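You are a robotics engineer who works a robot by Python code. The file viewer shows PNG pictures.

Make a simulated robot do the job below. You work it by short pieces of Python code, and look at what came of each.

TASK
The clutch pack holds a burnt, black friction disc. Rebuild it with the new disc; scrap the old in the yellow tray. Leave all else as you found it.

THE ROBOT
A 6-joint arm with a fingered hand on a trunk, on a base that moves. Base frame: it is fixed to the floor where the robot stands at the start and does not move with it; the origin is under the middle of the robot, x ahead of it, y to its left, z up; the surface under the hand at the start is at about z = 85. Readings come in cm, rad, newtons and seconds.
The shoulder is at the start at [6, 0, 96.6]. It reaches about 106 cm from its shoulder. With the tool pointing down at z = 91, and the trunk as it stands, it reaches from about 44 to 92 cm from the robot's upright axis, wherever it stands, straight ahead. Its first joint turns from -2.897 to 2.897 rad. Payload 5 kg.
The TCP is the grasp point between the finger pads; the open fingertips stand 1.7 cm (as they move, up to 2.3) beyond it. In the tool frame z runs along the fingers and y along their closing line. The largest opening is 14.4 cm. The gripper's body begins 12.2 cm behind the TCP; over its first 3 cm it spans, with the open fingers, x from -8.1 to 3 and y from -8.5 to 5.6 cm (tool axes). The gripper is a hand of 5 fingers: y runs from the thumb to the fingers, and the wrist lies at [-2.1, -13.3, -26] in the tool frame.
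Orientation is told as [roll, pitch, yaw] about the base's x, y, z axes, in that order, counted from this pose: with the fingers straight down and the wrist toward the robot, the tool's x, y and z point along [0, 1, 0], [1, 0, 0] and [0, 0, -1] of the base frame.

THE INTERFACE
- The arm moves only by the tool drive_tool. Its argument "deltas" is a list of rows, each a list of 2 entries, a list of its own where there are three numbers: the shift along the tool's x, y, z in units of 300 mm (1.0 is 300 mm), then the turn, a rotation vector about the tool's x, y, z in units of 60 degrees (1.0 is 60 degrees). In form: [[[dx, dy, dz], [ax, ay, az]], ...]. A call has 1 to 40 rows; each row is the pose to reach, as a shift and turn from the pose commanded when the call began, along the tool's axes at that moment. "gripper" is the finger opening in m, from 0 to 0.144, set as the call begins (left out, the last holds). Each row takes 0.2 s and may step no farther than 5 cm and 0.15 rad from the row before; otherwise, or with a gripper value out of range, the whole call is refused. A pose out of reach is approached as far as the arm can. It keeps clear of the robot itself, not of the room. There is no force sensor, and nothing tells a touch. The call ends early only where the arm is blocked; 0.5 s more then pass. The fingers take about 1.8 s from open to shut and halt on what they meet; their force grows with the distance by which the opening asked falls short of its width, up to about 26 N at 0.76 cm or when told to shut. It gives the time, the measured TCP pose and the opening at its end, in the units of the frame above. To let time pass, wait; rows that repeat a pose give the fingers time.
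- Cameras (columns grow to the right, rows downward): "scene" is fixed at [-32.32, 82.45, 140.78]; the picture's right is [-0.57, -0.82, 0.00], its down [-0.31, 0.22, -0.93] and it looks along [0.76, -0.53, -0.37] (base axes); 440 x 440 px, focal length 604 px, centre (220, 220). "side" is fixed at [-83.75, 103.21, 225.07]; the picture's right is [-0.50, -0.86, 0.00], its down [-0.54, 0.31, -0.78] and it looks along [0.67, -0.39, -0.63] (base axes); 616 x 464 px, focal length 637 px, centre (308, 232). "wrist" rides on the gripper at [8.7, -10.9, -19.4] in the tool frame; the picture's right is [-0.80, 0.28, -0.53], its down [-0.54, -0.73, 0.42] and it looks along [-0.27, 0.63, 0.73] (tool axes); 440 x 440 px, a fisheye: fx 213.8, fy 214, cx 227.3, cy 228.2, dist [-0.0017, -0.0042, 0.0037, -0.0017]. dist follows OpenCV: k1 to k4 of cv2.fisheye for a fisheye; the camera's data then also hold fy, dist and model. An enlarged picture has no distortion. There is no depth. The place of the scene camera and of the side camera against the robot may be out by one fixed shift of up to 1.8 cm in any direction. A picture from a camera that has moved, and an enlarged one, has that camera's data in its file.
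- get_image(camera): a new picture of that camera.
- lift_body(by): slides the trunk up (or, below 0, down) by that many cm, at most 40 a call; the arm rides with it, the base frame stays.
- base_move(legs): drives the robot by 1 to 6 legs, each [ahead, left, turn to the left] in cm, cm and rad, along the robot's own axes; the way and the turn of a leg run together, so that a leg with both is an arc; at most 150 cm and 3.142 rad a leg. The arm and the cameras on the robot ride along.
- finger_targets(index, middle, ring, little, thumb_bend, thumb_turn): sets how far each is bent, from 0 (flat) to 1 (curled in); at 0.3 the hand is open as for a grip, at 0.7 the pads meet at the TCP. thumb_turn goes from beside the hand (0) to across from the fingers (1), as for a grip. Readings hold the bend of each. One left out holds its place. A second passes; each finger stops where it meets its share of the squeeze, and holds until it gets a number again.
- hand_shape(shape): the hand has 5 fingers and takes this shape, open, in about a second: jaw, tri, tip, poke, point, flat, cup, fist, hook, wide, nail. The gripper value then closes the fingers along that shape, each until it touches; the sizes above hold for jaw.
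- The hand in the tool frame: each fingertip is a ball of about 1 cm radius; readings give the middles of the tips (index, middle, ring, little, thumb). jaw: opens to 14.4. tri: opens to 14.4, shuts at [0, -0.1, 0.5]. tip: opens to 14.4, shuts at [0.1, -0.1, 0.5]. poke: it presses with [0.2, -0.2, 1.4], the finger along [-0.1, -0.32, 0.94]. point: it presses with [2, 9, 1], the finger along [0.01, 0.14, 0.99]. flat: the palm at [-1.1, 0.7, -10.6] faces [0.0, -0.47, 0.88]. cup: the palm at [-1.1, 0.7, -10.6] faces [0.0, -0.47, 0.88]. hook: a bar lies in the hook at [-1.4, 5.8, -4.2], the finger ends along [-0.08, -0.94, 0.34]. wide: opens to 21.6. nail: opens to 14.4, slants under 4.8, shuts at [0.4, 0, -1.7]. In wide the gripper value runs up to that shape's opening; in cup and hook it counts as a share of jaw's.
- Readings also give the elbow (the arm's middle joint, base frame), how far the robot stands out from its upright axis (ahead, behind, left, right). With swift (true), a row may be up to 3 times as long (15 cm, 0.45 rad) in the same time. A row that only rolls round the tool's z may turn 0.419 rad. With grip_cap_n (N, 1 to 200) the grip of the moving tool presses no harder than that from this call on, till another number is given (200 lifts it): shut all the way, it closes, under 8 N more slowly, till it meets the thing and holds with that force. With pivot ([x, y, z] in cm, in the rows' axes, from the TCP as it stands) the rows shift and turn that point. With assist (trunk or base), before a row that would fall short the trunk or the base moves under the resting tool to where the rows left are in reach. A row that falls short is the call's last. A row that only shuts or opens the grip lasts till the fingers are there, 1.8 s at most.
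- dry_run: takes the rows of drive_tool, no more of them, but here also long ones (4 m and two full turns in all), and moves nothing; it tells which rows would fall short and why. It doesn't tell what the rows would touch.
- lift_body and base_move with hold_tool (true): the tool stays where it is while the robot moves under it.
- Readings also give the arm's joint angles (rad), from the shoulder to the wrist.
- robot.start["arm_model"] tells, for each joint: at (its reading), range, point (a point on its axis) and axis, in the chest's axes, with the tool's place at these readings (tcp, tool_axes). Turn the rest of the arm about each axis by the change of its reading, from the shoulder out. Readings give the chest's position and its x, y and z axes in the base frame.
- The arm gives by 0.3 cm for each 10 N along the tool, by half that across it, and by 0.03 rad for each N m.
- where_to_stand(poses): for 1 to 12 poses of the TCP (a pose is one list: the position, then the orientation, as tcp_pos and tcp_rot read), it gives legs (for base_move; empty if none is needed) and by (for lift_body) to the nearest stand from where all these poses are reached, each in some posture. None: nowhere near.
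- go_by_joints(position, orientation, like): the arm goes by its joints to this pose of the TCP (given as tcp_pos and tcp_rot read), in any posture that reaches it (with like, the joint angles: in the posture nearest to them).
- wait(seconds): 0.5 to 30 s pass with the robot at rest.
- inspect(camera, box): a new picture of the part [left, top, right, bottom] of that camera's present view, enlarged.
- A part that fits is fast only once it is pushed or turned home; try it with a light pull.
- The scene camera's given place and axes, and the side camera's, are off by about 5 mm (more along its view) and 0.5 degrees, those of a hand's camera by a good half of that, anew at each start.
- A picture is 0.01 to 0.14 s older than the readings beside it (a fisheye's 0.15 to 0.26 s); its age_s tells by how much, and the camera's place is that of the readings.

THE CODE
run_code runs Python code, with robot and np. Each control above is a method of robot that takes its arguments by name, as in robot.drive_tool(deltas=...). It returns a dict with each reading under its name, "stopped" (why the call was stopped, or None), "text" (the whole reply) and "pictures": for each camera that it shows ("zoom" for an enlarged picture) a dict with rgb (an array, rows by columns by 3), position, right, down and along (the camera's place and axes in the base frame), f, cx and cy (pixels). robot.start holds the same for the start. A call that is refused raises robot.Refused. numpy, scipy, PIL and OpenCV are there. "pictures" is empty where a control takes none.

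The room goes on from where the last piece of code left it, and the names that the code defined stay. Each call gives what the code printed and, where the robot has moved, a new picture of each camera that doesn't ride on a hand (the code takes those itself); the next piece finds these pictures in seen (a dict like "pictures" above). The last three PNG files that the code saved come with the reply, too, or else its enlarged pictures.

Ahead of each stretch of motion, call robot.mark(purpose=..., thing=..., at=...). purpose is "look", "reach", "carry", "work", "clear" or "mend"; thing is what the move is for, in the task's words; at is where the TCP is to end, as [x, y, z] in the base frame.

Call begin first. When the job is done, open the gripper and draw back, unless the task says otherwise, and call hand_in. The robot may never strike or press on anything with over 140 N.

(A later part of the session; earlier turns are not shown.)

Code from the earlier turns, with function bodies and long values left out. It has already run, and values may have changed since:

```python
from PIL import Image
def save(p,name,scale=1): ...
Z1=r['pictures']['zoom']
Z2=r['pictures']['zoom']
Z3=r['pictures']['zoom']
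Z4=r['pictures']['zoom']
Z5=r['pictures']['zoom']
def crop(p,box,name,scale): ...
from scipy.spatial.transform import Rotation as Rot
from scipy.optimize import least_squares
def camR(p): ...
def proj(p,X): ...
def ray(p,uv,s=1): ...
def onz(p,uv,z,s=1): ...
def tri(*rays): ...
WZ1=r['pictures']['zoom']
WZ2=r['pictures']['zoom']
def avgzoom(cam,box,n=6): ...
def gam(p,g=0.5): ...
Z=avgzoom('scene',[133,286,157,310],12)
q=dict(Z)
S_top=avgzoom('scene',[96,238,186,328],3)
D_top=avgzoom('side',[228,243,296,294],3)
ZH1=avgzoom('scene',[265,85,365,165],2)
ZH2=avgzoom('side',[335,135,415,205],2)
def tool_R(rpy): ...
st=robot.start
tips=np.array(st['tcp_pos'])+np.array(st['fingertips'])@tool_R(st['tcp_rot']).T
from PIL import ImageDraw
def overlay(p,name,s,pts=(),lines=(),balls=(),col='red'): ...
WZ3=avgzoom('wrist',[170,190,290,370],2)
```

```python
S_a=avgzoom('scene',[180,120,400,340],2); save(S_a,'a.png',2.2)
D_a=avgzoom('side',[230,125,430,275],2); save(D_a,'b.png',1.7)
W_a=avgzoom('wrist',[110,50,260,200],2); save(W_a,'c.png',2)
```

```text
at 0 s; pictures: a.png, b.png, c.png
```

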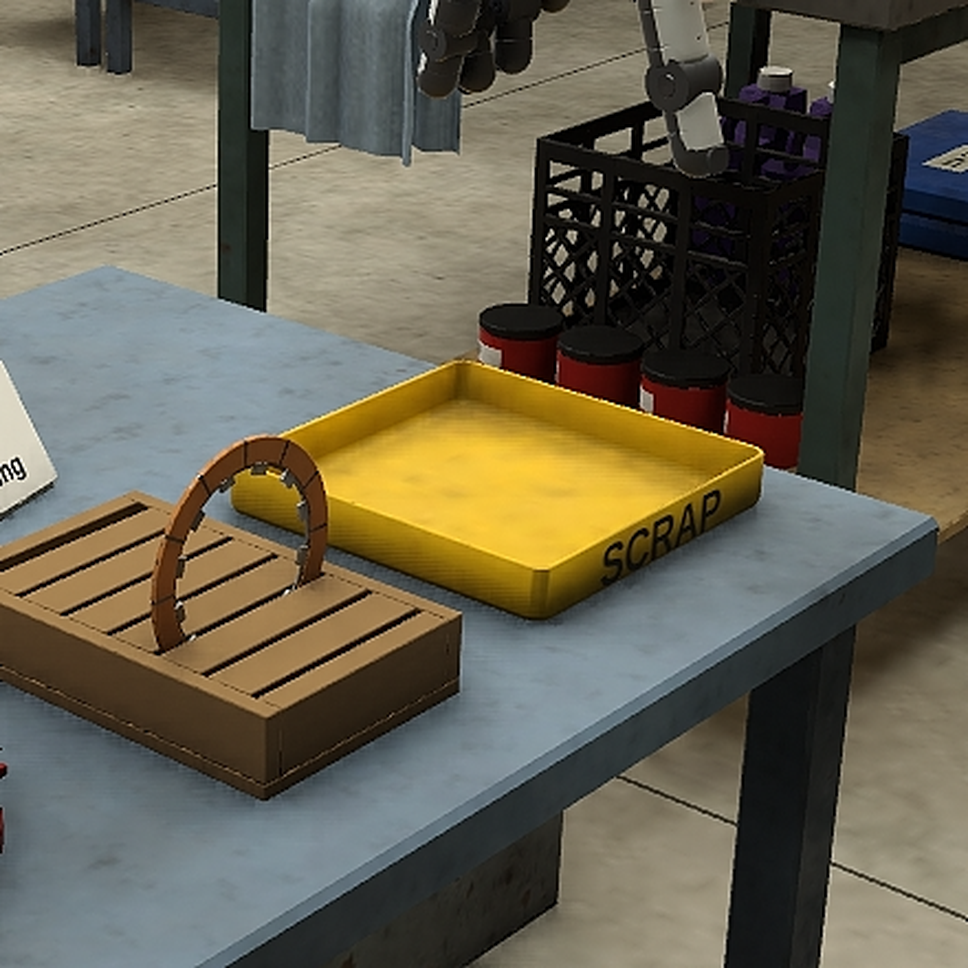

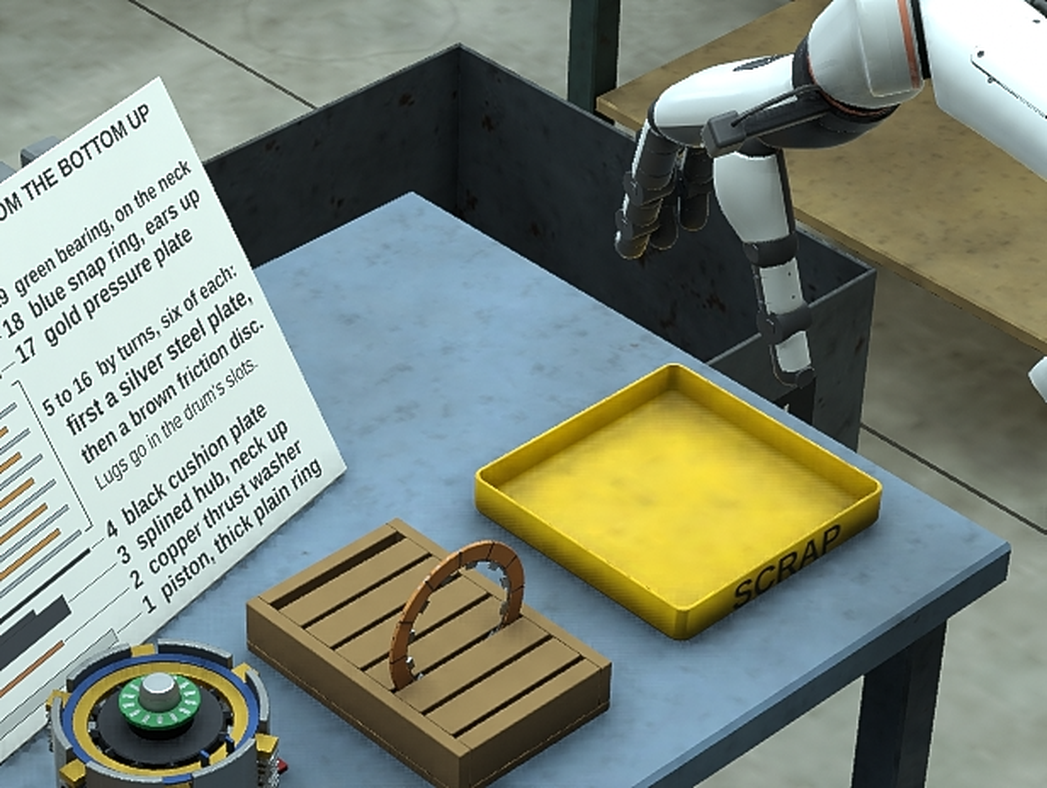

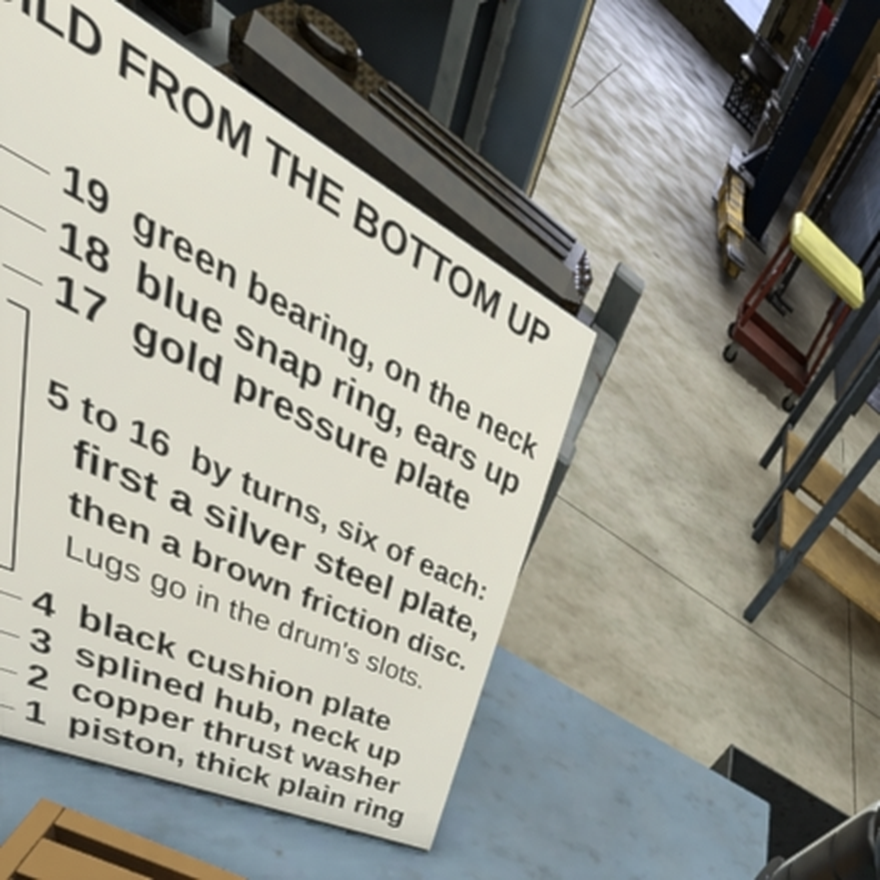

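```python
OBS=[] # (name, cam, pic, uv, scale, toolpose)
def pose_of(r): return np.array(r['tcp_pos'],float),tool_R(r['tcp_rot'])
P0=pose_of(robot.start)
def ob(name,cam,pic,uv,s,pose=None,sig=0.04): OBS.append((name,cam,pic,np.array(uv,float)/s,pose,sig))
KN={}
for i,n in enumerate(['ix','mi','ri','li','th']): KN[n+'0']=tips[i]
for n,uv in dict(ix0=(127,553),mi0=(204,541),ri0=(275,503),th0=(648,705)).items(): ob(n,'scene',ZH1,uv,2,sig=.08)
for n,uv in dict(ix0=(233,385),mi0=(297,366),ri0=(357,330),th0=(560,643)).items(): ob(n,'side',ZH2,uv,1.6,sig=.08)
for n,uv in dict(ix0=(455,129),mi0=(513,169),ri0=(579,198),th0=(275,718)).items(): ob(n,'wrist',WZ3,uv,2,P0,sig=.08)
for n,a,b,c in [('fl',(531,617),(315,560),(165,577)),('fr',(845,456),(507,439),(633,664)),('br',(318,257),(235,257),(821,260)),('bl',(3,391),(47,363),(528,141))]:
    ob(n,'scene',Z5,a,2);ob(n,'side',Z3,b,1.5);ob(n,'wrist',WZ2,c,2,P0)
for n,a,b in [('neck',(416,151),(437,176)),('A1',(468,562),(461,441)),('A2',(564,546),(513,434)),('B1',(7,483),(215,370)),('B2',(68,514),(247,391)),('e1',(610,377),(539,333)),('e2',(710,333),(594,301))]:
    ob(n,'scene',Z4,a,2);ob(n,'side',Z1,b,1.5)
ob('neck','wrist',WZ1,(38,639),2,P0,sig=.1)
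ob('tfar','scene',S_a,(110,265),2.2,sig=.15);ob('tfar','side',D_a,(413,192),1.7,sig=.15);ob('tfar','wrist',W_a,(768,803),2,P0,sig=.15)
ob('tnear','scene',S_a,(934,518),2.2,sig=.15);ob('tnear','side',D_a,(1008,543),1.7,sig=.15);ob('tnear','wrist',WZ3,(472,808),2,P0,sig=.15)
ob('sbr','scene',Z5,(197,238),2,sig=.1);ob('sbr','side',D_a,(346,468),1.7,sig=.1);ob('sbr','wrist',W_a,(431,849),2,P0,sig=.1)
ob('str','side',D_a,(159,77),1.7,sig=.1);ob('str','wrist',W_a,(595,332),2,P0,sig=.1)
ob('tr1','scene',S_a,(541,571),2.2,sig=.1);ob('tr1','side',D_a,(682,610),1.7,sig=.1);ob('tr1','wrist',WZ3,(30,548),2,P0,sig=.1)
ob('tr2','scene',S_a,(464,360),2.2,sig=.1);ob('tr2','side',D_a,(673,364),1.7,sig=.1);ob('tr2','wrist',WZ3,(469,261),2,P0,sig=.1)
ob('rb','scene',Z5,(529,753),2);ob('rb','side',Z3,(314,617),1.5)
CAL=np.zeros(21)
def fix(p,cam,pose=None,c=None):
    c=CAL if c is None else c
    q=dict(p); M=camR(p)
    if cam=='wrist':
        Rt=pose[1]; dR=Rot.from_rotvec(Rt@c[18:21]).as_matrix(); dp=Rt@c[15:18]
    else:
        k=3 if cam=='scene' else 9
        dp=c[0:3]+c[k:k+3]; dR=Rot.from_rotvec(c[k+3:k+6]).as_matrix()
    q['position']=np.array(p['position'])+dp; M=M@dR.T
    q['right'],q['down'],q['along']=M; return q
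def solve(extra=None,verbose=True):
    global CAL,PT
    names=sorted({o[0] for o in OBS}-set(KN))
    X0=[tri(*[ray(fix(o[2],o[1],o[4]),o[3]) for o in OBS if o[0]==n])[0] for n in names]
    def res(x,rep=False):
        c=x[:21]; P=dict(zip(names,x[21:].reshape(-1,3))); P.update(KN); out=[]
        for n,cam,p,uv,pose,sig in OBS:
            q=fix(p,cam,pose,c); o,d=ray(q,uv); e=np.cross(P[n]-o,d); out+=list(e/sig)
            if rep and np.linalg.norm(e)>1.5*sig: print(n,cam,np.linalg.norm(e).round(2))
        out+=list(c[:3]/1.0)+list(c[3:6]/.4)+list(c[6:9]/.006)+list(c[9:12]/.4)+list(c[12:15]/.006)+list(c[15:18]/.25)+list(c[18:21]/.004)
        for n in ['fr','br','bl']: out.append((P[n][2]-P['fl'][2])/.03)
        out+= [(P['tfar'][2]-P['tnear'][2])/.1,(P['rb'][2]-P['tnear'][2])/.15,(P['rb'][0]-P['fl'][0])/.05,(P['rb'][1]-P['fl'][1])/.05]
        if extra: out+=extra(P)
        return np.array(out)
    s=least_squares(res,np.r_[CAL,np.ravel(X0)]); CAL=s.x[:21]; PT=dict(zip(names,s.x[21:].reshape(-1,3)))
    if verbose:
        res(s.x,True); print('cost',s.cost,'shift',CAL[:3],CAL[3:6],np.degrees(CAL[6:9]),CAL[9:12],np.degrees(CAL[12:15]),'wrist',CAL[15:18],np.degrees(CAL[18:21]))
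solve()
for k,v in PT.items(): print(k,v)
```

```text
th0 wrist 0.12
fl scene 0.07
fl side 0.07
br scene 0.06
br wrist 0.09
tr2 scene 0.15
cost 29.83493451510662 shift [-0.28  0.17 -0.2 ] [-0.17 -0.1  -0.07] [0.08 0.39 0.68] [0.12 0.13 0.03] [-0.25  0.28  0.29] wrist [-0.16  0.45  0.12] [-0.31 -0.09  0.08]
A1 [44.8  44.33 93.37]
A2 [44.27 43.1  93.48]
B1 [50.29 48.77 93.5 ]
B2 [49.37 48.28 93.27]
bl [63.51 29.62 88.93]
br [66.33 16.96 88.93]
e1 [46.03 41.36 94.86]
e2 [46.42 39.54 94.87]
fl [44.08 25.3  88.94]
fr [46.92 12.49 88.93]
neck [51.24 41.66 96.45]
rb [44.08 25.28 85.08]
sbr [76.7  14.97 85.47]
str [ 90.17  21.48 111.44]
tfar [105.48  -7.01  85.08]
tnear [ 48.01 -19.95  85.07]
tr1 [49.84  5.15 88.04]
tr2 [72.94 -9.38 88.17]
at 0 s; pictures: none, as the robot has not moved
```

```python
St=fix(S_top,'scene'); Dt=fix(D_top,'side')
def lugpt(c,phi,k,R,w,z):
    a=np.radians(phi+60*k); return np.array([c[0]+R*np.cos(a)-w*np.sin(a),c[1]+R*np.sin(a)+w*np.cos(a),z])
# k: 0=42deg,1=102,2=162,3=222,4=282,5=342 ; side sign +1 = ccw
picks=[(St,2.2,2,-1,(497,541)),(St,2.2,2,1,(588,529)),(St,2.2,1,-1,(71,468)),(St,2.2,1,1,(126,498)),(St,2.2,3,-1,(876,396)),(St,2.2,3,1,(902,353)),(St,2.2,0,1,(27,303)),
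(Dt,1.6,2,-1,(497,513)),(Dt,1.6,2,1,(562,505)),(Dt,1.6,1,-1,(192,420)),(Dt,1.6,1,1,(231,450)),(Dt,1.6,3,-1,(778,372)),(Dt,1.6,3,1,(797,330)),(Dt,1.6,4,-1,(746,154)),(Dt,1.6,4,1,(703,123)),(Dt,1.6,5,-1,(453,70)),(Dt,1.6,5,1,(391,78)),(Dt,1.6,0,-1,(177,198)),(Dt,1.6,0,1,(154,236))]
def f(x): return np.concatenate([proj(p,lugpt(x[:2],x[2],k,x[3],sg*x[4]/2,x[5]))[0]*s-uv for p,s,k,sg,uv in picks])
s=least_squares(f,[51.2,41.6,42,7.1,1.3,93.4]); print(s.x,s.fun)
C=s.x[:2].copy(); PHI=s.x[2]; RL=s.x[3]; WL=s.x[4]; ZG=s.x[5]
def circ(c,r,z,n=100,a0=0,a1=360): a=np.radians(np.linspace(a0,a1,n)); return np.c_[c[0]+r*np.cos(a),c[1]+r*np.sin(a),np.full(n,z)]
def rz(*obs):
    # circle about the drum axis through picked pixels
    def g(x): return [np.linalg.norm(onz(p,uv,x[1],s)[:2]-C)-x[0] for p,s,uv in obs]
    r=least_squares(g,[5,94]); return r.x,r.fun
print('wall outer top',*rz((St,2.2,(470,463)),(St,2.2,(586,446)),(St,2.2,(178,434)),(St,2.2,(821,345)),(St,2.2,(444,102)),(St,2.2,(342,118)),(St,2.2,(863,280)),(Dt,1.6,(478,451)),(Dt,1.6,(467,56)),(Dt,1.6,(775,262)),(Dt,1.6,(168,270))))
print('ring inner top',*rz((Dt,1.6,(230,280)),(Dt,1.6,(716,270)),(Dt,1.6,(472,117)),(Dt,1.6,(510,436)),(St,2.2,(127,345)),(St,2.2,(785,305)),(St,2.2,(530,461))))
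print('gold inner top',*rz((Dt,1.6,(270,285)),(Dt,1.6,(678,280)),(Dt,1.6,(472,419)),(Dt,1.6,(540,157)),(St,2.2,(183,352)),(St,2.2,(734,310))))
print('hub top',*rz((Dt,1.6,(300,285)),(Dt,1.6,(647,280)),(Dt,1.6,(472,402)),(St,2.2,(222,350)),(St,2.2,(692,320)),(St,2.2,(460,430))))
print('bearing top',*rz((Dt,1.6,(358,224)),(Dt,1.6,(583,222)),(Dt,1.6,(472,297)),(St,2.2,(301,238)),(St,2.2,(606,232)),(St,2.2,(455,304))))
Z=avgzoom('scene',[128,278,164,314],3); Zf=fix(Z,'scene')
a=lugpt(C,PHI,2,RL,-WL/2,ZG)
def zon(p,uv,s,xy):
    o,d=ray(p,uv,s); t=(np.array(xy[:2])-o[:2])@d[:2]/(d[:2]@d[:2]); return (o+t*d)[2]
print([round(zon(Zf,uv,2,a),2) for uv in [(345,255),(349,330),(353,373),(354,393),(357,441),(358,462),(360,508),(361,528),(363,574),(364,594),(367,640),(368,659),(370,706),(371,727),(372,753)]])
ZE=avgzoom('scene',[148,262,172,286],4); save(ZE,'a.png',2); DE=avgzoom('side',[262,260,284,276],4); save(DE,'b.png',1.5)
```

```text
[51.22 41.68 42.73  7.09  1.37 93.51] [ 0.49  0.41  0.3  -0.47 -0.63  0.68 -0.12  0.18 -0.06 -1.24 -1.19  2.46 -2.02 -1.91  0.09 -2.45  0.14 -4.02 -0.09 -0.91  1.35  1.83 -0.94  0.71  1.25  1.47
  0.77  0.04  2.84  0.68 -0.69  0.32 -0.42  0.87  0.55 -0.22 -0.48  1.67]
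wall outer top [ 6.43 94.49] [-0.   -0.04  0.05  0.02  0.05 -0.1   0.03 -0.1   0.    0.05  0.04]
ring inner top [ 5.19 93.77] [ 0.   -0.01  0.02 -0.02  0.   -0.02  0.03]
gold inner top [ 4.33 93.55] [ 0.02  0.02 -0.03 -0.03  0.    0.02]
hub top [ 3.72 93.61] [-0.01 -0.02  0.12  0.02 -0.03 -0.07]
bearing top [ 2.38 95.16] [ 0.02 -0.   -0.11  0.02  0.    0.07]
[np.float64(93.5), np.float64(92.94), np.float64(92.62), np.float64(92.47), np.float64(92.11), np.float64(91.95), np.float64(91.6), np.float64(91.45), np.float64(91.1), np.float64(90.95), np.float64(90.6), np.float64(90.46), np.float64(90.1), np.float64(89.94), np.float64(89.74)]
at 0 s; pictures: a.png, b.png
```

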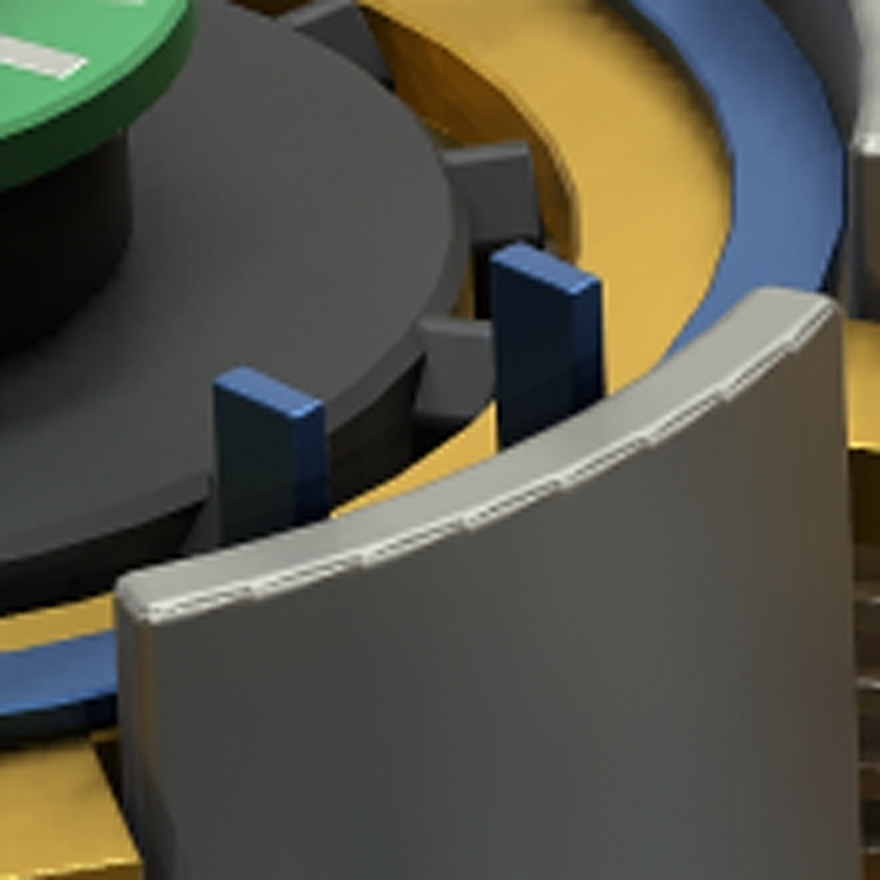

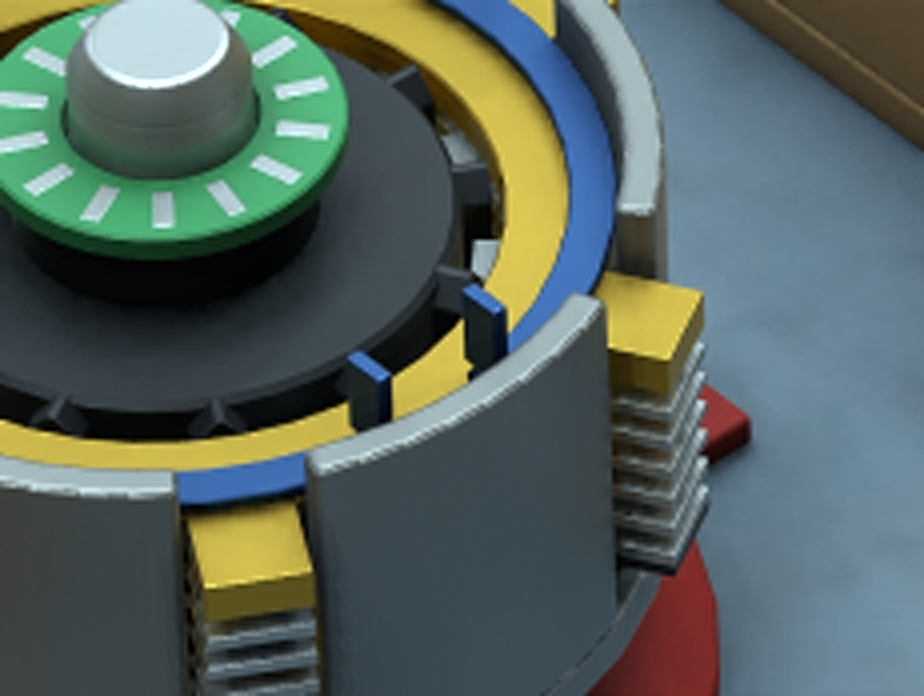

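```python
A0=np.radians(12.6); U=np.array([np.cos(A0),np.sin(A0),0]); V=np.array([-np.sin(A0),np.cos(A0),0]); EZ=np.array([0,0,1.])
def uvz(X): X=np.array(X); d=X-np.r_[C,0]; return np.array([d@U,d@V,X[2]])
def xyz(u,v,z): return np.r_[C,0]+u*U+v*V+z*EZ
ZEf=fix(ZE,'scene'); DEf=fix(DE,'side')
for a,b in zip([(214,380),(240,367),(325,403),(299,418),(493,256),(520,243),(600,280),(574,293)],[(350,358),(363,351),(391,373),(378,381),(463,291),(476,284),(506,307),(493,315)]):
    X,e=tri(ray(ZEf,a,2),ray(DEf,b,1.5)); print(uvz(X),e,uvz(onz(ZEf,a,94.95,2)))
for n in ['fl','fr','br','bl','sbr','str','tr1','tr2','tnear']: print(n,uvz(PT[n]))
Z2f=fix(Z2,'side')
print('left rack',[uvz(onz(Z2f,q,88.93,1.5)) for q in [(383,134),(571,28),(817,236),(621,359)]],uvz(onz(Z2f,(626,406),85.08,1.5)))
print('board',[uvz(onz(Z2f,q,85.7,1.5)) for q in [(90,397),(330,257),(560,485),(311,644)]])
print('rails',[uvz(onz(Z2f,q,86.7,1.5)) for q in [(241,428),(380,575),(341,370),(480,513)]])
ND=avgzoom('scene',[205,210,265,275],3); save(ND,'a.png',2.2)
NS=avgzoom('side',[295,222,345,262],3); save(NS,'b.png',1.6)
NL=avgzoom('scene',[0,280,140,420],2); save(NL,'c.png',2)
```

```text
[-4.89  0.96 94.91] [0.02 0.02] [-4.94  1.03 94.95]
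[-4.89  0.77 94.91] [0.03 0.03] [-4.92  0.84 94.95]
[-5.46  0.74 94.89] [0. 0.] [-5.54  0.81 94.95]
[-5.47  0.94 94.89] [0.01 0.01] [-5.57  1.01 94.95]
[-4.92 -0.9  94.94] [0. 0.] [-4.93 -0.89 94.95]
[-4.92 -1.1  94.94] [0.01 0.01] [-4.92 -1.08 94.95]
[-5.5  -1.12 94.92] [0. 0.] [-5.54 -1.08 94.95]
[-5.53 -0.89 94.94] [0.01 0.01] [-5.55 -0.89 94.95]
fl [-10.54 -14.43  88.94]
fr [-10.56 -27.55  88.93]
br [  9.36 -27.42  88.93]
bl [  9.37 -14.45  88.93]
sbr [ 19.05 -31.62  85.47]
str [ 33.61 -28.21 111.44]
tr1 [ -9.31 -35.35  88.04]
tr2 [ 10.07 -54.57  88.17]
tnear [-16.58 -59.45  85.07]
left rack [array([12.  , 27.63, 88.93]), array([12.15, 14.68, 88.93]), array([-10.68,  14.39,  88.93]), array([-10.76,  27.56,  88.93])] [-10.61  27.55  85.08]
board [array([ 8.57, 48.56, 85.7 ]), array([ 8.78, 33.64, 85.7 ]), array([-13.16,  33.51,  85.7 ]), array([-13.18,  48.44,  85.7 ])]
rails [array([ 0.45, 44.07, 86.7 ]), array([-12.61,  43.92,  86.7 ]), array([ 0.39, 38.03, 86.7 ]), array([-12.68,  37.99,  86.7 ])]
at 0 s; pictures: a.png, b.png, c.png
```

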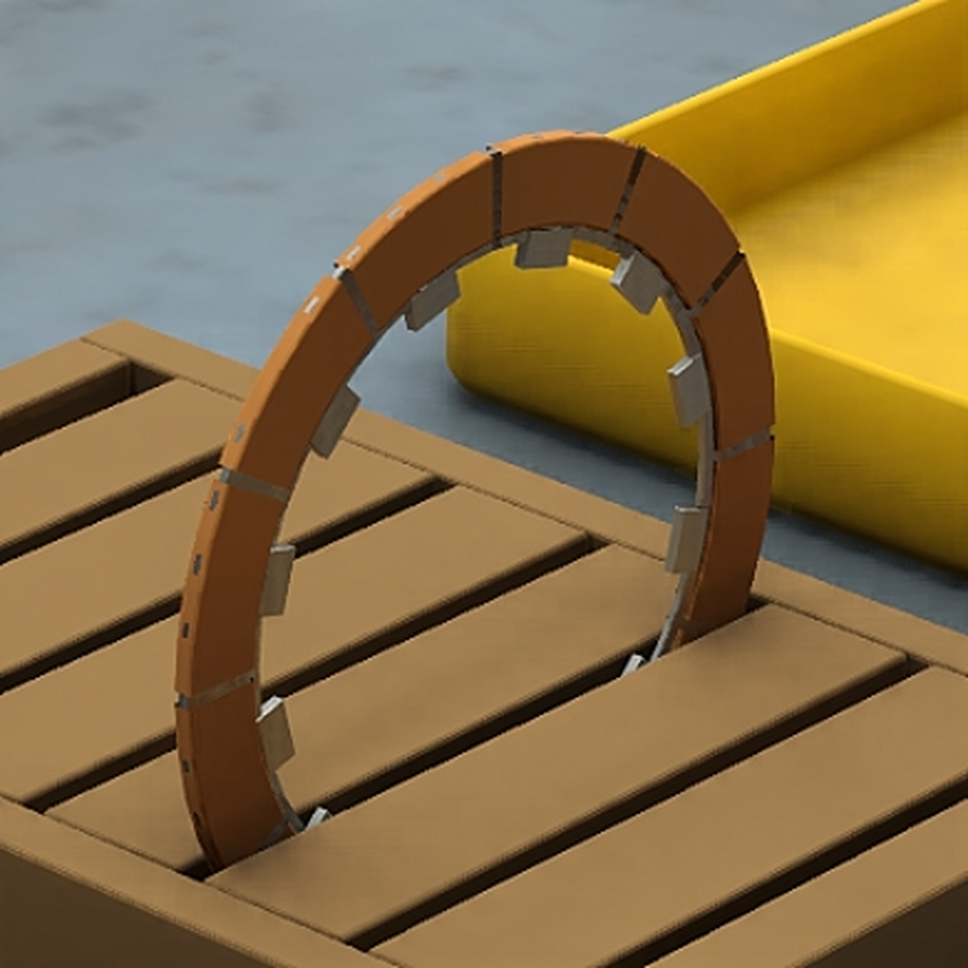

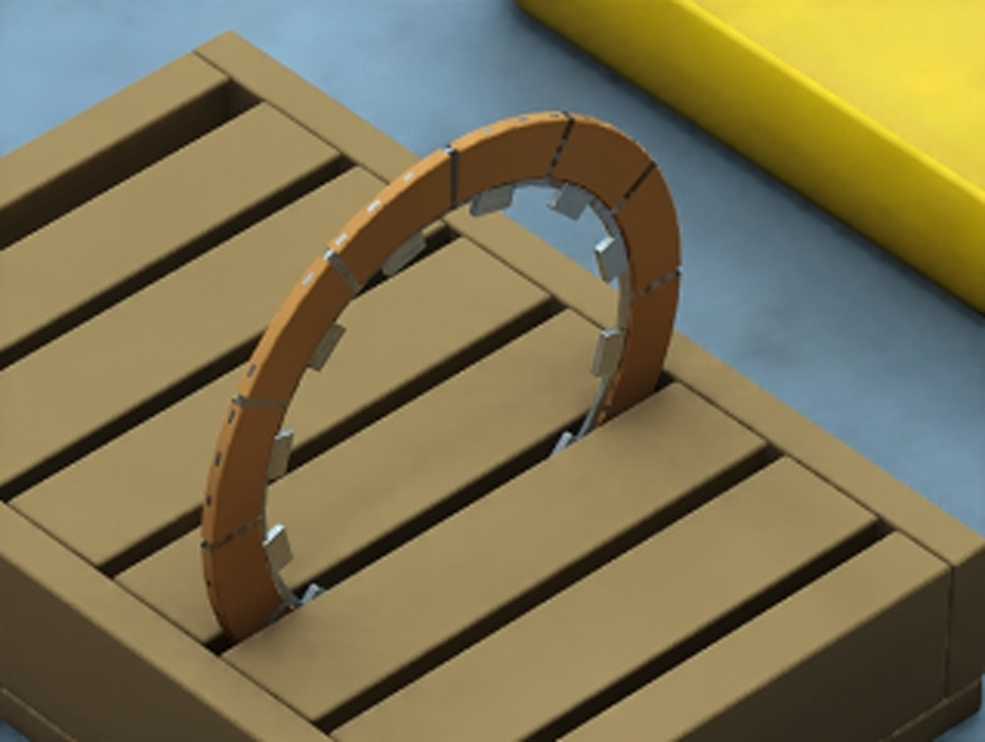

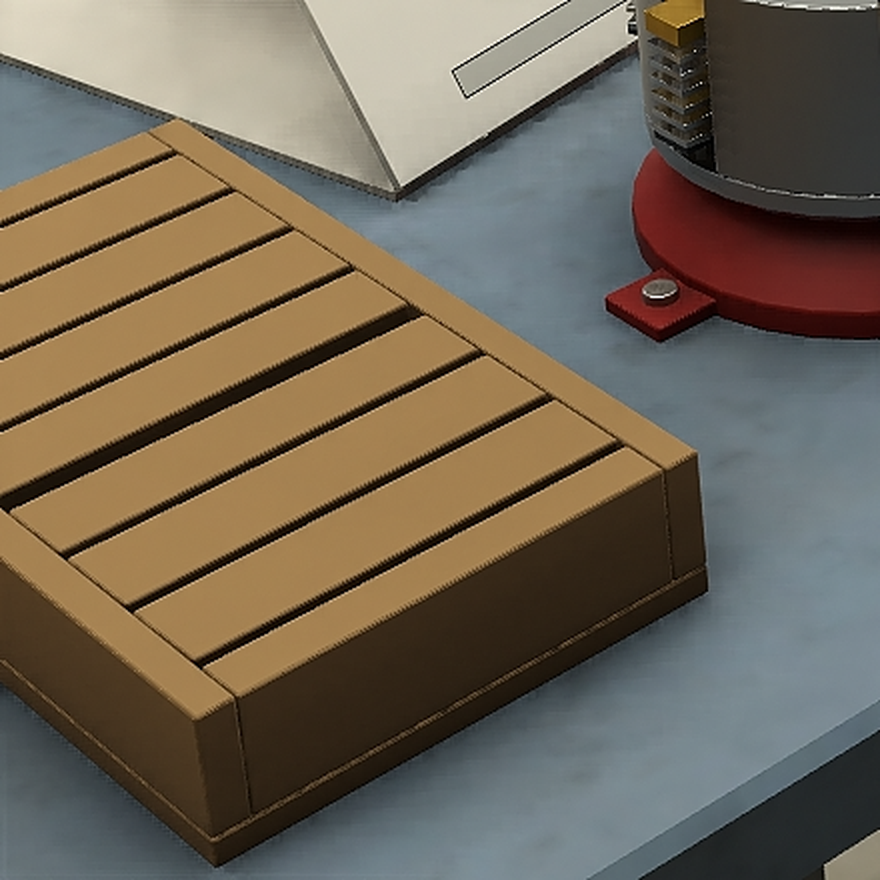

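```python
NDf=fix(ND,'scene'); NSf=fix(NS,'side')
g=[]
for a,b in [((186,704),(210,545)),((228,472),(241,402)),((345,270),(333,257)),((498,152),(455,151)),((644,149),(573,117)),((745,254),(654,163)),((773,436),(681,270))]:
    X,e=tri(ray(NDf,a,2.2),ray(NSf,b,1.6)); g.append(uvz(X)); print(uvz(X),e)
g=np.array(g)
s=least_squares(lambda x:np.hypot(g[:,1]-x[0],g[:,2]-x[1])-x[2],[-21,91,5.6]); print(s.x,s.fun)
print(np.degrees(np.arctan2(g[:,2]-s.x[1],g[:,1]-s.x[0])))
def onu(p,uv,u,s):
    o,d=ray(p,uv,s); t=(u-uvz(o)[0])/(d@U); return uvz(o+t*d)
ud=g[:,0].mean()
for q in [(283,765),(283,615),(327,458),(415,331),(521,268),(566,266),(617,286),(644,315),(674,383),(686,428),(680,513),(674,573),(292,555),(280,705)]:
    X=onu(NDf,q,ud+.08,2.2); print(q,np.hypot(X[1]-s.x[0],X[2]-s.x[1]).round(2),np.degrees(np.arctan2(X[2]-s.x[1],X[1]-s.x[0])).round(1))
NLf=fix(NL,'scene'); print('sign bl',uvz(onz(NLf,(396,197),85.1,2)))
print('left rack',[uvz(onz(NLf,q,88.93,2)) for q in [(175,120),(697,454),(193,722)]])
print('splines',[np.round(np.degrees(np.arctan2(*uvz(onz(DEf,q,93.55,1.5))[1::-1])),1) for q in [(61,403),(218,406),(470,272),(486,166),(414,66)]])
```

```text
[ -3.32 -15.45  91.29] [0. 0.]
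[ -3.55 -15.96  94.38] [0. 0.]
[ -3.56 -18.08  96.44] [0. 0.]
[ -3.45 -21.05  97.11] [0.01 0.01]
[ -3.38 -23.97  96.27] [0.02 0.02]
[ -3.46 -25.96  94.2 ] [0.03 0.03]
[ -3.38 -26.77  91.28] [0. 0.]
[-21.01  91.48   5.69] [-0.13  0.13  0.07 -0.06 -0.06 -0.04  0.08]
[  -1.98   29.83   59.44   90.45  121.77  151.23 -177.99]
(283, 765) 4.15 -23.4
(283, 615) 3.85 6.8
(327, 458) 3.83 38.0
(415, 331) 3.84 68.9
(521, 268) 3.88 99.4
(566, 266) 3.89 112.9
(617, 286) 3.91 130.3
(644, 315) 3.91 142.1
(674, 383) 3.92 161.8
(686, 428) 4.02 173.0
(680, 513) 3.97 -169.6
(674, 573) 4.11 -157.7
(292, 555) 3.86 18.6
(280, 705) 3.95 -11.5
sign bl [ 9.95  9.43 85.1 ]
left rack [array([11.99, 14.62, 88.93]), array([-10.73,  14.53,  88.93]), array([-10.78,  27.68,  88.93])]
splines [np.float64(120.1), np.float64(150.7), np.float64(-148.0), np.float64(-119.3), np.float64(-88.8)]
at 0 s; pictures: none, as the robot has not moved
```

```python
from scipy.spatial.transform import Slerp
from scipy.ndimage import gaussian_filter1d
R00=tool_R([0,0,0])
def ori(yaw,lean=0.,tilt=0.):
    "yaw: direction of tool y (deg); lean: about tool y, + = tool x goes down; tilt: about tool x"
    R=Rot.from_euler('z',yaw,degrees=True).as_matrix()@R00
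    return R@Rot.from_euler('y',-lean,degrees=True).as_matrix()@Rot.from_euler('x',tilt,degrees=True).as_matrix()
def rpy(R): return Rot.from_matrix(R@R00.T).as_euler('xyz')
print(ori(102.6,20).T)
CMD=[P0[0].copy(),P0[1].copy()]; LAST=robot.start
def rows_from(poses,cmd=None):
    p0,R0=cmd or CMD
    return [[list(R0.T@(p-p0)/30.),list(Rot.from_matrix(R0.T@R).as_rotvec()/(np.pi/3))] for p,R in poses]
def plan(wps,v=4.0,w=0.125,acc=1.0,start=None,blend=1.5,vend=None):
    "wps: (pos,R[,vmax of this leg in cm/row]); returns one pose per row, corners rounded, eased"
    p0,R0=start or CMD; P=[p0];Rs=[R0];vs=[]
    for x in wps: P.append(np.array(x[0],float)); Rs.append(x[1]); vs.append(x[2] if len(x)>2 else v)
    ds=0.02; pts=[];rv=[];vl=[]
    for i in range(len(vs)):
        dr=Rot.from_matrix(Rs[i].T@Rs[i+1]).as_rotvec(); L=max(np.linalg.norm(P[i+1]-P[i]),np.linalg.norm(dr)*v/w,ds)
        n=int(np.ceil(L/ds)); t=np.arange(n)/n
        pts.append(P[i]+t[:,None]*(P[i+1]-P[i])); rv.append((Rot.from_matrix(Rs[i])*Rot.from_rotvec(t[:,None]*dr)).as_matrix()); vl.append(np.full(n,vs[i]))
    pts=np.vstack(pts+[P[-1][None]]); M=np.concatenate(rv+[Rs[-1][None]]).reshape(-1,9); vl=np.concatenate(vl+[[vs[-1]]])
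    if blend>0 and len(vs)>1:
        def sm(A):
            k=min(int(4*blend/ds),len(A)-1); B=np.vstack([2*A[0]-A[k:0:-1],A,2*A[-1]-A[-2:-k-2:-1]])
            return gaussian_filter1d(B,blend/ds,axis=0,truncate=2.,mode='nearest')[k:k+len(A)]
        pts=sm(pts); M=sm(M)
    n=len(pts); s=np.arange(n)*ds
    vv=np.minimum(vl,np.minimum(np.sqrt(2*acc*(s+ds)),np.sqrt(2*acc*(s[-1]-s+ds))))
    for i in range(1,n): vv[i]=min(vv[i],np.sqrt(vv[i-1]**2+2*acc*ds))
    for i in range(n-2,-1,-1): vv[i]=min(vv[i],np.sqrt(vv[i+1]**2+2*acc*ds))
    T=np.r_[0,np.cumsum(ds/vv[:-1])]; N=max(1,int(np.ceil(T[-1])))
    out=[]
    for t in np.linspace(0,T[-1],N+1)[1:]:
        x=np.interp(t,T,np.arange(n)); i=min(int(x),n-2); a=x-i
        Uu,_,Vt=np.linalg.svd(((1-a)*M[i]+a*M[i+1]).reshape(3,3)); out.append(((1-a)*pts[i]+a*pts[i+1],Uu@Vt))
    out[-1]=(P[-1],Rs[-1]); return out
def state(r=None):
    r=r or LAST; p,R=pose_of(r); t=p+np.array(r['fingertips'])@R.T
    e=R@Rot.from_matrix(R.T@CMD[1]).as_rotvec()
    print('t',r['t'],'tcp uvz',uvz(p),'err',uvz(CMD[0])-uvz(p),'rot err deg',np.degrees([e@U,e@V,e[2]]),'w',r['width'],'stopped',r['stopped'])
    print(' tips uvz',[list(np.round(uvz(x),2).tolist()) for x in t]); print(' tool',r['fingertips'],r['bend'],'q',r['joint angles'])
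    return t
def run(poses,quiet=False,**kw):
    global CMD,LAST
    for i in range(0,len(poses),40):
        ch=poses[i:i+40]; r=robot.drive_tool(deltas=rows_from(ch),**kw); LAST=r
        if r['stopped']:
            print('STOPPED',r['text']); CMD=list(pose_of(r)); state(r); raise RuntimeError('stopped')
        CMD=[ch[-1][0].copy(),ch[-1][1].copy()]
    if not quiet: state(r)
    return r
def go(wps,v=4.0,w=0.125,acc=1.0,blend=1.5,**kw): return run(plan(wps,v,w,acc,blend=blend),**kw)
def dry(poses):
    r=robot.dry_run(deltas=rows_from(poses)); print(r['text'])
YV=102.7
dry([(xyz(-5,0,100),ori(YV,20)),(xyz(-5,0,95),ori(YV,20)),(xyz(-11,41,100),ori(YV,20)),(xyz(-11,41,88),ori(YV,20)),(xyz(7.4,21,89),ori(YV,0)),(xyz(0,0,91),ori(YV,0)),(xyz(0,-45,100),ori(YV-30,0)),(xyz(0,-45,87),ori(YV-30,0))])
dry([(xyz(-8,-21,105),ori(YV,40)),(xyz(-8,-21,95),ori(YV,80)),(xyz(-3.3,-21,91.4),ori(YV,80)),(xyz(-3.3,-21,100),ori(YV,80))])
```

```text
[[-0.92 -0.2  -0.34]
 [-0.22  0.98  0.  ]
 [ 0.33  0.07 -0.94]]
every row is in reach
fingertips at the last pose, as now bent (base frame): [[62.5, 5.7, 86.5], [64.9, 5.1, 86.4], [67.2, 4.5, 87.0], [69.2, 3.5, 89.6], [58.5, -10.2, 86.7]]
would fall short: row 2, 3, 4 (row 2: joint 6 at its end (1 is at the shoulder); short by 6.4 cm and 0.506 rad; no clear posture reaches the last pose from here; it does with the base -7.1 cm ahead and 7.1 to the left; it does with the tool turned by [-0.052, 0.262, 0.0] rad about the base axes; with assist the robot looks for a place from which the rows are in reach)
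fingertips at the last pose, as now bent (base frame): [[51.1, 28.4, 99.1], [51.6, 28.6, 101.6], [51.4, 28.6, 104.0], [49.4, 27.9, 106.6], [54.7, 12.4, 100.0]]
at 0 s; pictures: scene, side
```

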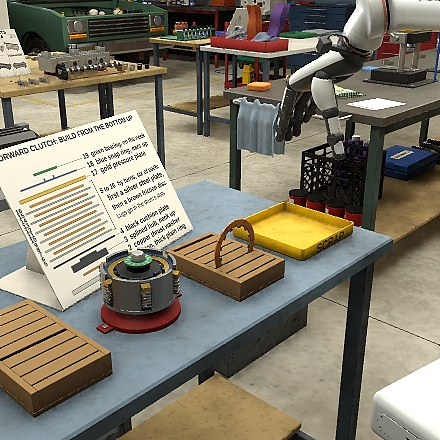

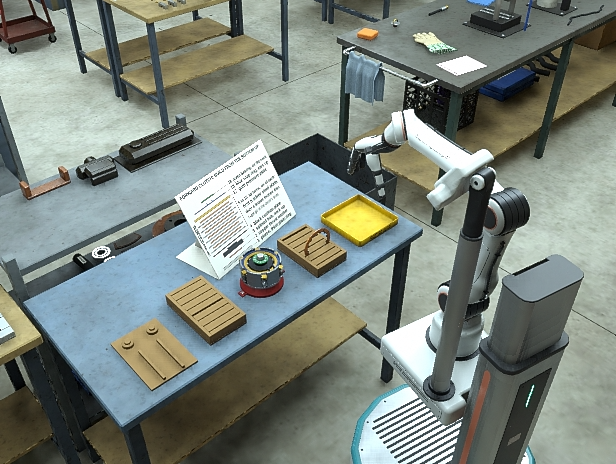

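```python
AM=robot.start['arm_model']; JI=[0,1,3,4,5,6]
AX=np.array(AM['axis']); AP=np.array(AM['point']); Q0=np.array(AM['at']); RG=np.array(AM['range'])
def fk(q,chest=np.array([0,0,96.53]),head=0.):
    R=np.eye(3); t=np.zeros(3); J=[]
    for i in range(7):
        J.append(R@AP[i]+t)
        if i==2: continue
        Ri=Rot.from_rotvec(AX[i]/np.linalg.norm(AX[i])*(q[i]-Q0[i])).as_matrix()
        t=t+R@(AP[i]-Ri@AP[i]); R=R@Ri
    H=Rot.from_euler('z',head).as_matrix()
    return H@(R@np.array(AM['tcp'])+t)+chest,H@R@np.array(AM['tool_axes']).T,np.array(J)@H.T+chest
def ik(p,R,q0,chest=np.array([0,0,96.53]),head=0.):
    def full(x): q=np.zeros(7); q[JI]=x; return q
    def f(x):
        a,B,_=fk(full(x),chest,head); return np.r_[a-p,30*Rot.from_matrix(B@R.T).as_rotvec()]
    s=least_squares(f,np.clip(np.array(q0)[JI],RG[JI,0]+1e-3,RG[JI,1]-1e-3),bounds=(RG[JI,0],RG[JI,1]),max_nfev=60)
    return full(s.x),np.linalg.norm(s.fun)
def track(poses,q,chest,n=4):
    out=[];p0,R0,_=fk(q,chest)
    for p,R in poses:
        dr=Rot.from_matrix(R0.T@R).as_rotvec()
        for t in np.linspace(0,1,n+1)[1:]: q,e=ik(p0+t*(p-p0),R0@Rot.from_rotvec(t*dr).as_matrix(),q,chest)
        out.append((q,e)); p0,R0=p,R
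    return out
main=[(xyz(-5,0,95),ori(YV,20)),(xyz(-11,41,88),ori(YV,20)),(xyz(7.4,21,89),ori(YV,0)),(xyz(0,0,91),ori(YV,0)),(xyz(0,-45,87),ori(YV-30,0)),(xyz(-8,-21,105),ori(YV,40)),(xyz(-3.3,-21,91.4),ori(YV,65)),(xyz(-3.3,-21,91.4),ori(YV,80))]
for ch in [(0,0,96.5),(0,0,116),(0,0,80),(0,0,66),(-15,5,96.5),(-15,10,80)]:
    print(ch)
    for q,e in track(main,Q0,np.array(ch,float),3): print('  ',q,round(e,2))
```

```text
(0, 0, 96.5)
   [-0.62  0.04  0.    1.91  0.48  0.88 -1.94] 0.0
   [-1.25  0.78  0.    1.03 -0.05  0.72 -0.93] 0.0
   [-0.77  1.06  0.    0.5   0.13  1.5  -1.55] 0.0
   [-0.53  0.43  0.    1.49  0.32  1.32 -1.91] 0.0
   [ 0.28  0.39  0.    1.65  0.3   1.42 -2.25] 0.0
   [-0.1  -0.41  0.    2.18  0.59  1.16 -2.62] 0.0
   [-0.29 -0.37  0.    2.46  1.18  0.54 -3.  ] 8.7
   [-0.4  -0.53  0.    2.56  1.25  0.35 -3.  ] 14.2
(0, 0, 116)
   [-0.62  0.32  0.    2.1   1.14  0.56 -2.54] 0.0
   [-1.25  0.99  0.    1.15  0.19  0.34 -0.99] 0.0
   [-0.77  1.17  0.    0.78  0.38  1.11 -1.66] 0.0
   [-0.53  0.67  0.    1.63  0.62  0.98 -2.14] 0.0
   [ 0.28  0.68  0.    1.74  0.56  1.08 -2.45] 0.0
   [-0.15 -0.2   0.    2.46  1.03  0.81 -3.  ] 2.0
   [-0.36  0.05  0.    2.35  1.23  0.4  -3.  ] 17.7
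   [-0.44 -0.08  0.    2.43  1.26  0.26 -3.  ] 23.7
(0, 0, 80)
   [-0.62  0.    0.    1.55  0.18  1.27 -1.78] 0.0
   [-1.25  0.85  0.    0.5  -0.26  1.26 -1.03] 0.0
   [-0.77  1.01  0.    0.21 -0.01  1.78 -1.49] 3.44
   [-0.53  0.4   0.    1.12  0.09  1.72 -1.82] 0.0
   [ 0.28  0.3   0.    1.36  0.09  1.8  -2.17] 0.0
   [-0.1  -0.37  0.    1.74  0.33  1.49 -2.41] 0.0
   [-0.15 -0.5   0.    2.32  1.05  0.82 -3.  ] 2.12
   [-0.29 -0.63  0.    2.42  1.17  0.54 -3.  ] 7.37
(0, 0, 66)
   [-0.62  0.14  0.    1.03 -0.05  1.7  -1.75] 0.0
   [-1.25  0.86  0.    0.21 -0.35  1.49 -1.09] 4.47
   [-0.76  0.86  0.    0.21 -0.01  1.8  -1.44] 8.5
   [-0.53  0.74  0.    0.21 -0.28  2.42 -1.88] 0.39
   [ 0.28  0.4   0.    0.87 -0.15  2.26 -2.19] 0.0
   [-0.1  -0.18  0.    1.2   0.14  1.83 -2.32] 0.0
   [-0.09 -0.49  0.    2.03  0.81  1.04 -2.81] 0.0
   [-0.17 -0.61  0.    2.19  1.07  0.79 -3.  ] 2.67
(-15, 5, 96.5)
   [-0.39  0.34  0.    1.54  0.43  1.12 -2.17] 0.0
   [-1.02  0.85  0.    0.91  0.13  0.84 -1.29] 0.0
   [-0.6   1.24  0.    0.21  0.14  1.59 -1.68] 5.32
   [-0.36  0.81  0.    0.88  0.14  1.67 -2.04] 0.0
   [ 0.29  0.9   0.    0.83  0.12  1.73 -2.19] 0.0
   [ 0.04  0.01  0.    1.79  0.59  1.27 -2.79] 0.0
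   [-0.09  0.1   0.    1.97  1.    0.74 -3.  ] 10.22
   [-0.16  0.03  0.    2.03  1.07  0.57 -3.  ] 16.47
(-15, 10, 80)
   [-0.3   0.28  0.    1.21  0.18  1.56 -2.13] 0.0
   [-0.98  0.7   0.    0.76 -0.03  1.2  -1.33] 0.0
   [-0.54  1.04  0.    0.21  0.06  1.79 -1.7 ] 7.26
   [-0.29  0.96  0.    0.21 -0.19  2.34 -2.14] 0.47
   [ 0.36  1.03  0.    0.21 -0.16  2.3  -2.26] 2.33
   [ 0.15  0.06  0.    1.33  0.33  1.71 -2.69] 0.0
   [ 0.07 -0.05  0.    1.85  0.87  1.04 -3.  ] 5.73
   [-0.   -0.14  0.    1.94  0.98  0.82 -3.  ] 11.6
at 0 s; pictures: none, as the robot has not moved
```

```python
robot.mark(purpose='reach',thing='blue snap ring, by its ears',at=list(xyz(-5.05,-0.07,95.8)))
LAST=robot.hand_shape(shape='tip'); state()
RE=ori(YV,20)
go([(xyz(-6,-10,106),ori(85,16)),(xyz(-5.2,0,102),RE),(xyz(-5.2,0,98.8),RE,2)],gripper=0.034)
def snap(cam,X,half,n=2):
    "enlarged, calibrated picture round the point X; half = half width in cm"
    if cam=='wrist':
        p=robot.get_image(camera='wrist')['pictures']['wrist']; pose=pose_of(LAST)
    else: p=robot.start['pictures'][cam]; pose=None
    q=fix(p,cam,pose); c=proj(q,X)[0]; h=half*p['f']/np.linalg.norm(np.array(X)-q['position']); H,W=p['rgb'].shape[:2]; hx=h*W/H
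    box=[max(0,int(c[0]-hx)),max(0,int(c[1]-h)),min(W,int(c[0]+hx+1)),min(H,int(c[1]+h+1))]
    raw=avgzoom(cam,box,n); z=fix(raw,cam,pose); z['raw']=raw; z['pose']=pose; z['cam']=cam; return z
def tipsof(r=None):
    r=r or LAST; p,R=pose_of(r); return p+np.array(r['fingertips'])@R.T
def look(X,half,cams=('scene','side','wrist'),balls=(0,4),lines=(),pts=()):
    out=[];T=tipsof()
    for cam,nm in zip(cams,'abc'):
        z=snap(cam,X,half); z['s']=1.6 if cam=='side' else 2; overlay(z,nm+'.png',z['s'],balls=[(T[i],1) for i in balls],lines=lines,pts=pts); out.append(z)
    return out
EARS=[np.array([xyz(-4.9,v+.1,94.92),xyz(-4.9,v-.1,94.92),xyz(-5.5,v-.1,94.92),xyz(-5.5,v+.1,94.92),xyz(-4.9,v+.1,94.92)]) for v in (0.85,-1.0)]
L1=look(xyz(-4,0,97.5),6,lines=EARS)
```

```text
t 0.9 tcp uvz [ -6.22 -39.7  108.82] err [0.03 0.03 0.  ] rot err deg [ 0.11 -0.02  0.11] w 13.99 stopped None
 tips uvz [[1.19, -41.38, 108.24], [-6.94, -40.81, 114.87], [-7.97, -42.96, 116.46], [-8.6, -44.52, 116.81], [-14.31, -37.89, 108.46]]
 tool [[-0.02, 7.59, 0.59], [-1.27, -0.46, -6.04], [-3.6, -0.99, -7.62], [-5.27, -1.27, -7.97], [0.0, -8.29, 0.35]] [0.32, 0.9, 0.94, 0.93, 0.31, 0.97] q [0.017, -0.298, 0.0, 1.883, -0.276, 1.065, -0.307]
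t 5.9 tcp uvz [-5.31 -0.1  98.9 ] err [ 0.11  0.1  -0.1 ] rot err deg [ 0.   -0.06  0.14] w 3.23 stopped None
 tips uvz [[-5.03, 2.46, 98.29], [-6.47, -0.61, 105.64], [-4.72, -1.11, 107.56], [-3.48, -1.37, 108.78], [-5.06, -2.99, 98.49]]
 tool [[-0.05, 2.56, 0.67], [-1.2, -0.51, -6.73], [-3.51, -1.01, -7.94], [-5.09, -1.26, -8.66], [-0.09, -2.89, 0.47]] [0.6, 0.93, 0.95, 0.96, 0.61, 1.0] q [-0.62, 0.002, 0.0, 1.854, 0.4, 0.965, -1.885]
at 6 s; pictures: scene, side, a.png, b.png, c.png
```

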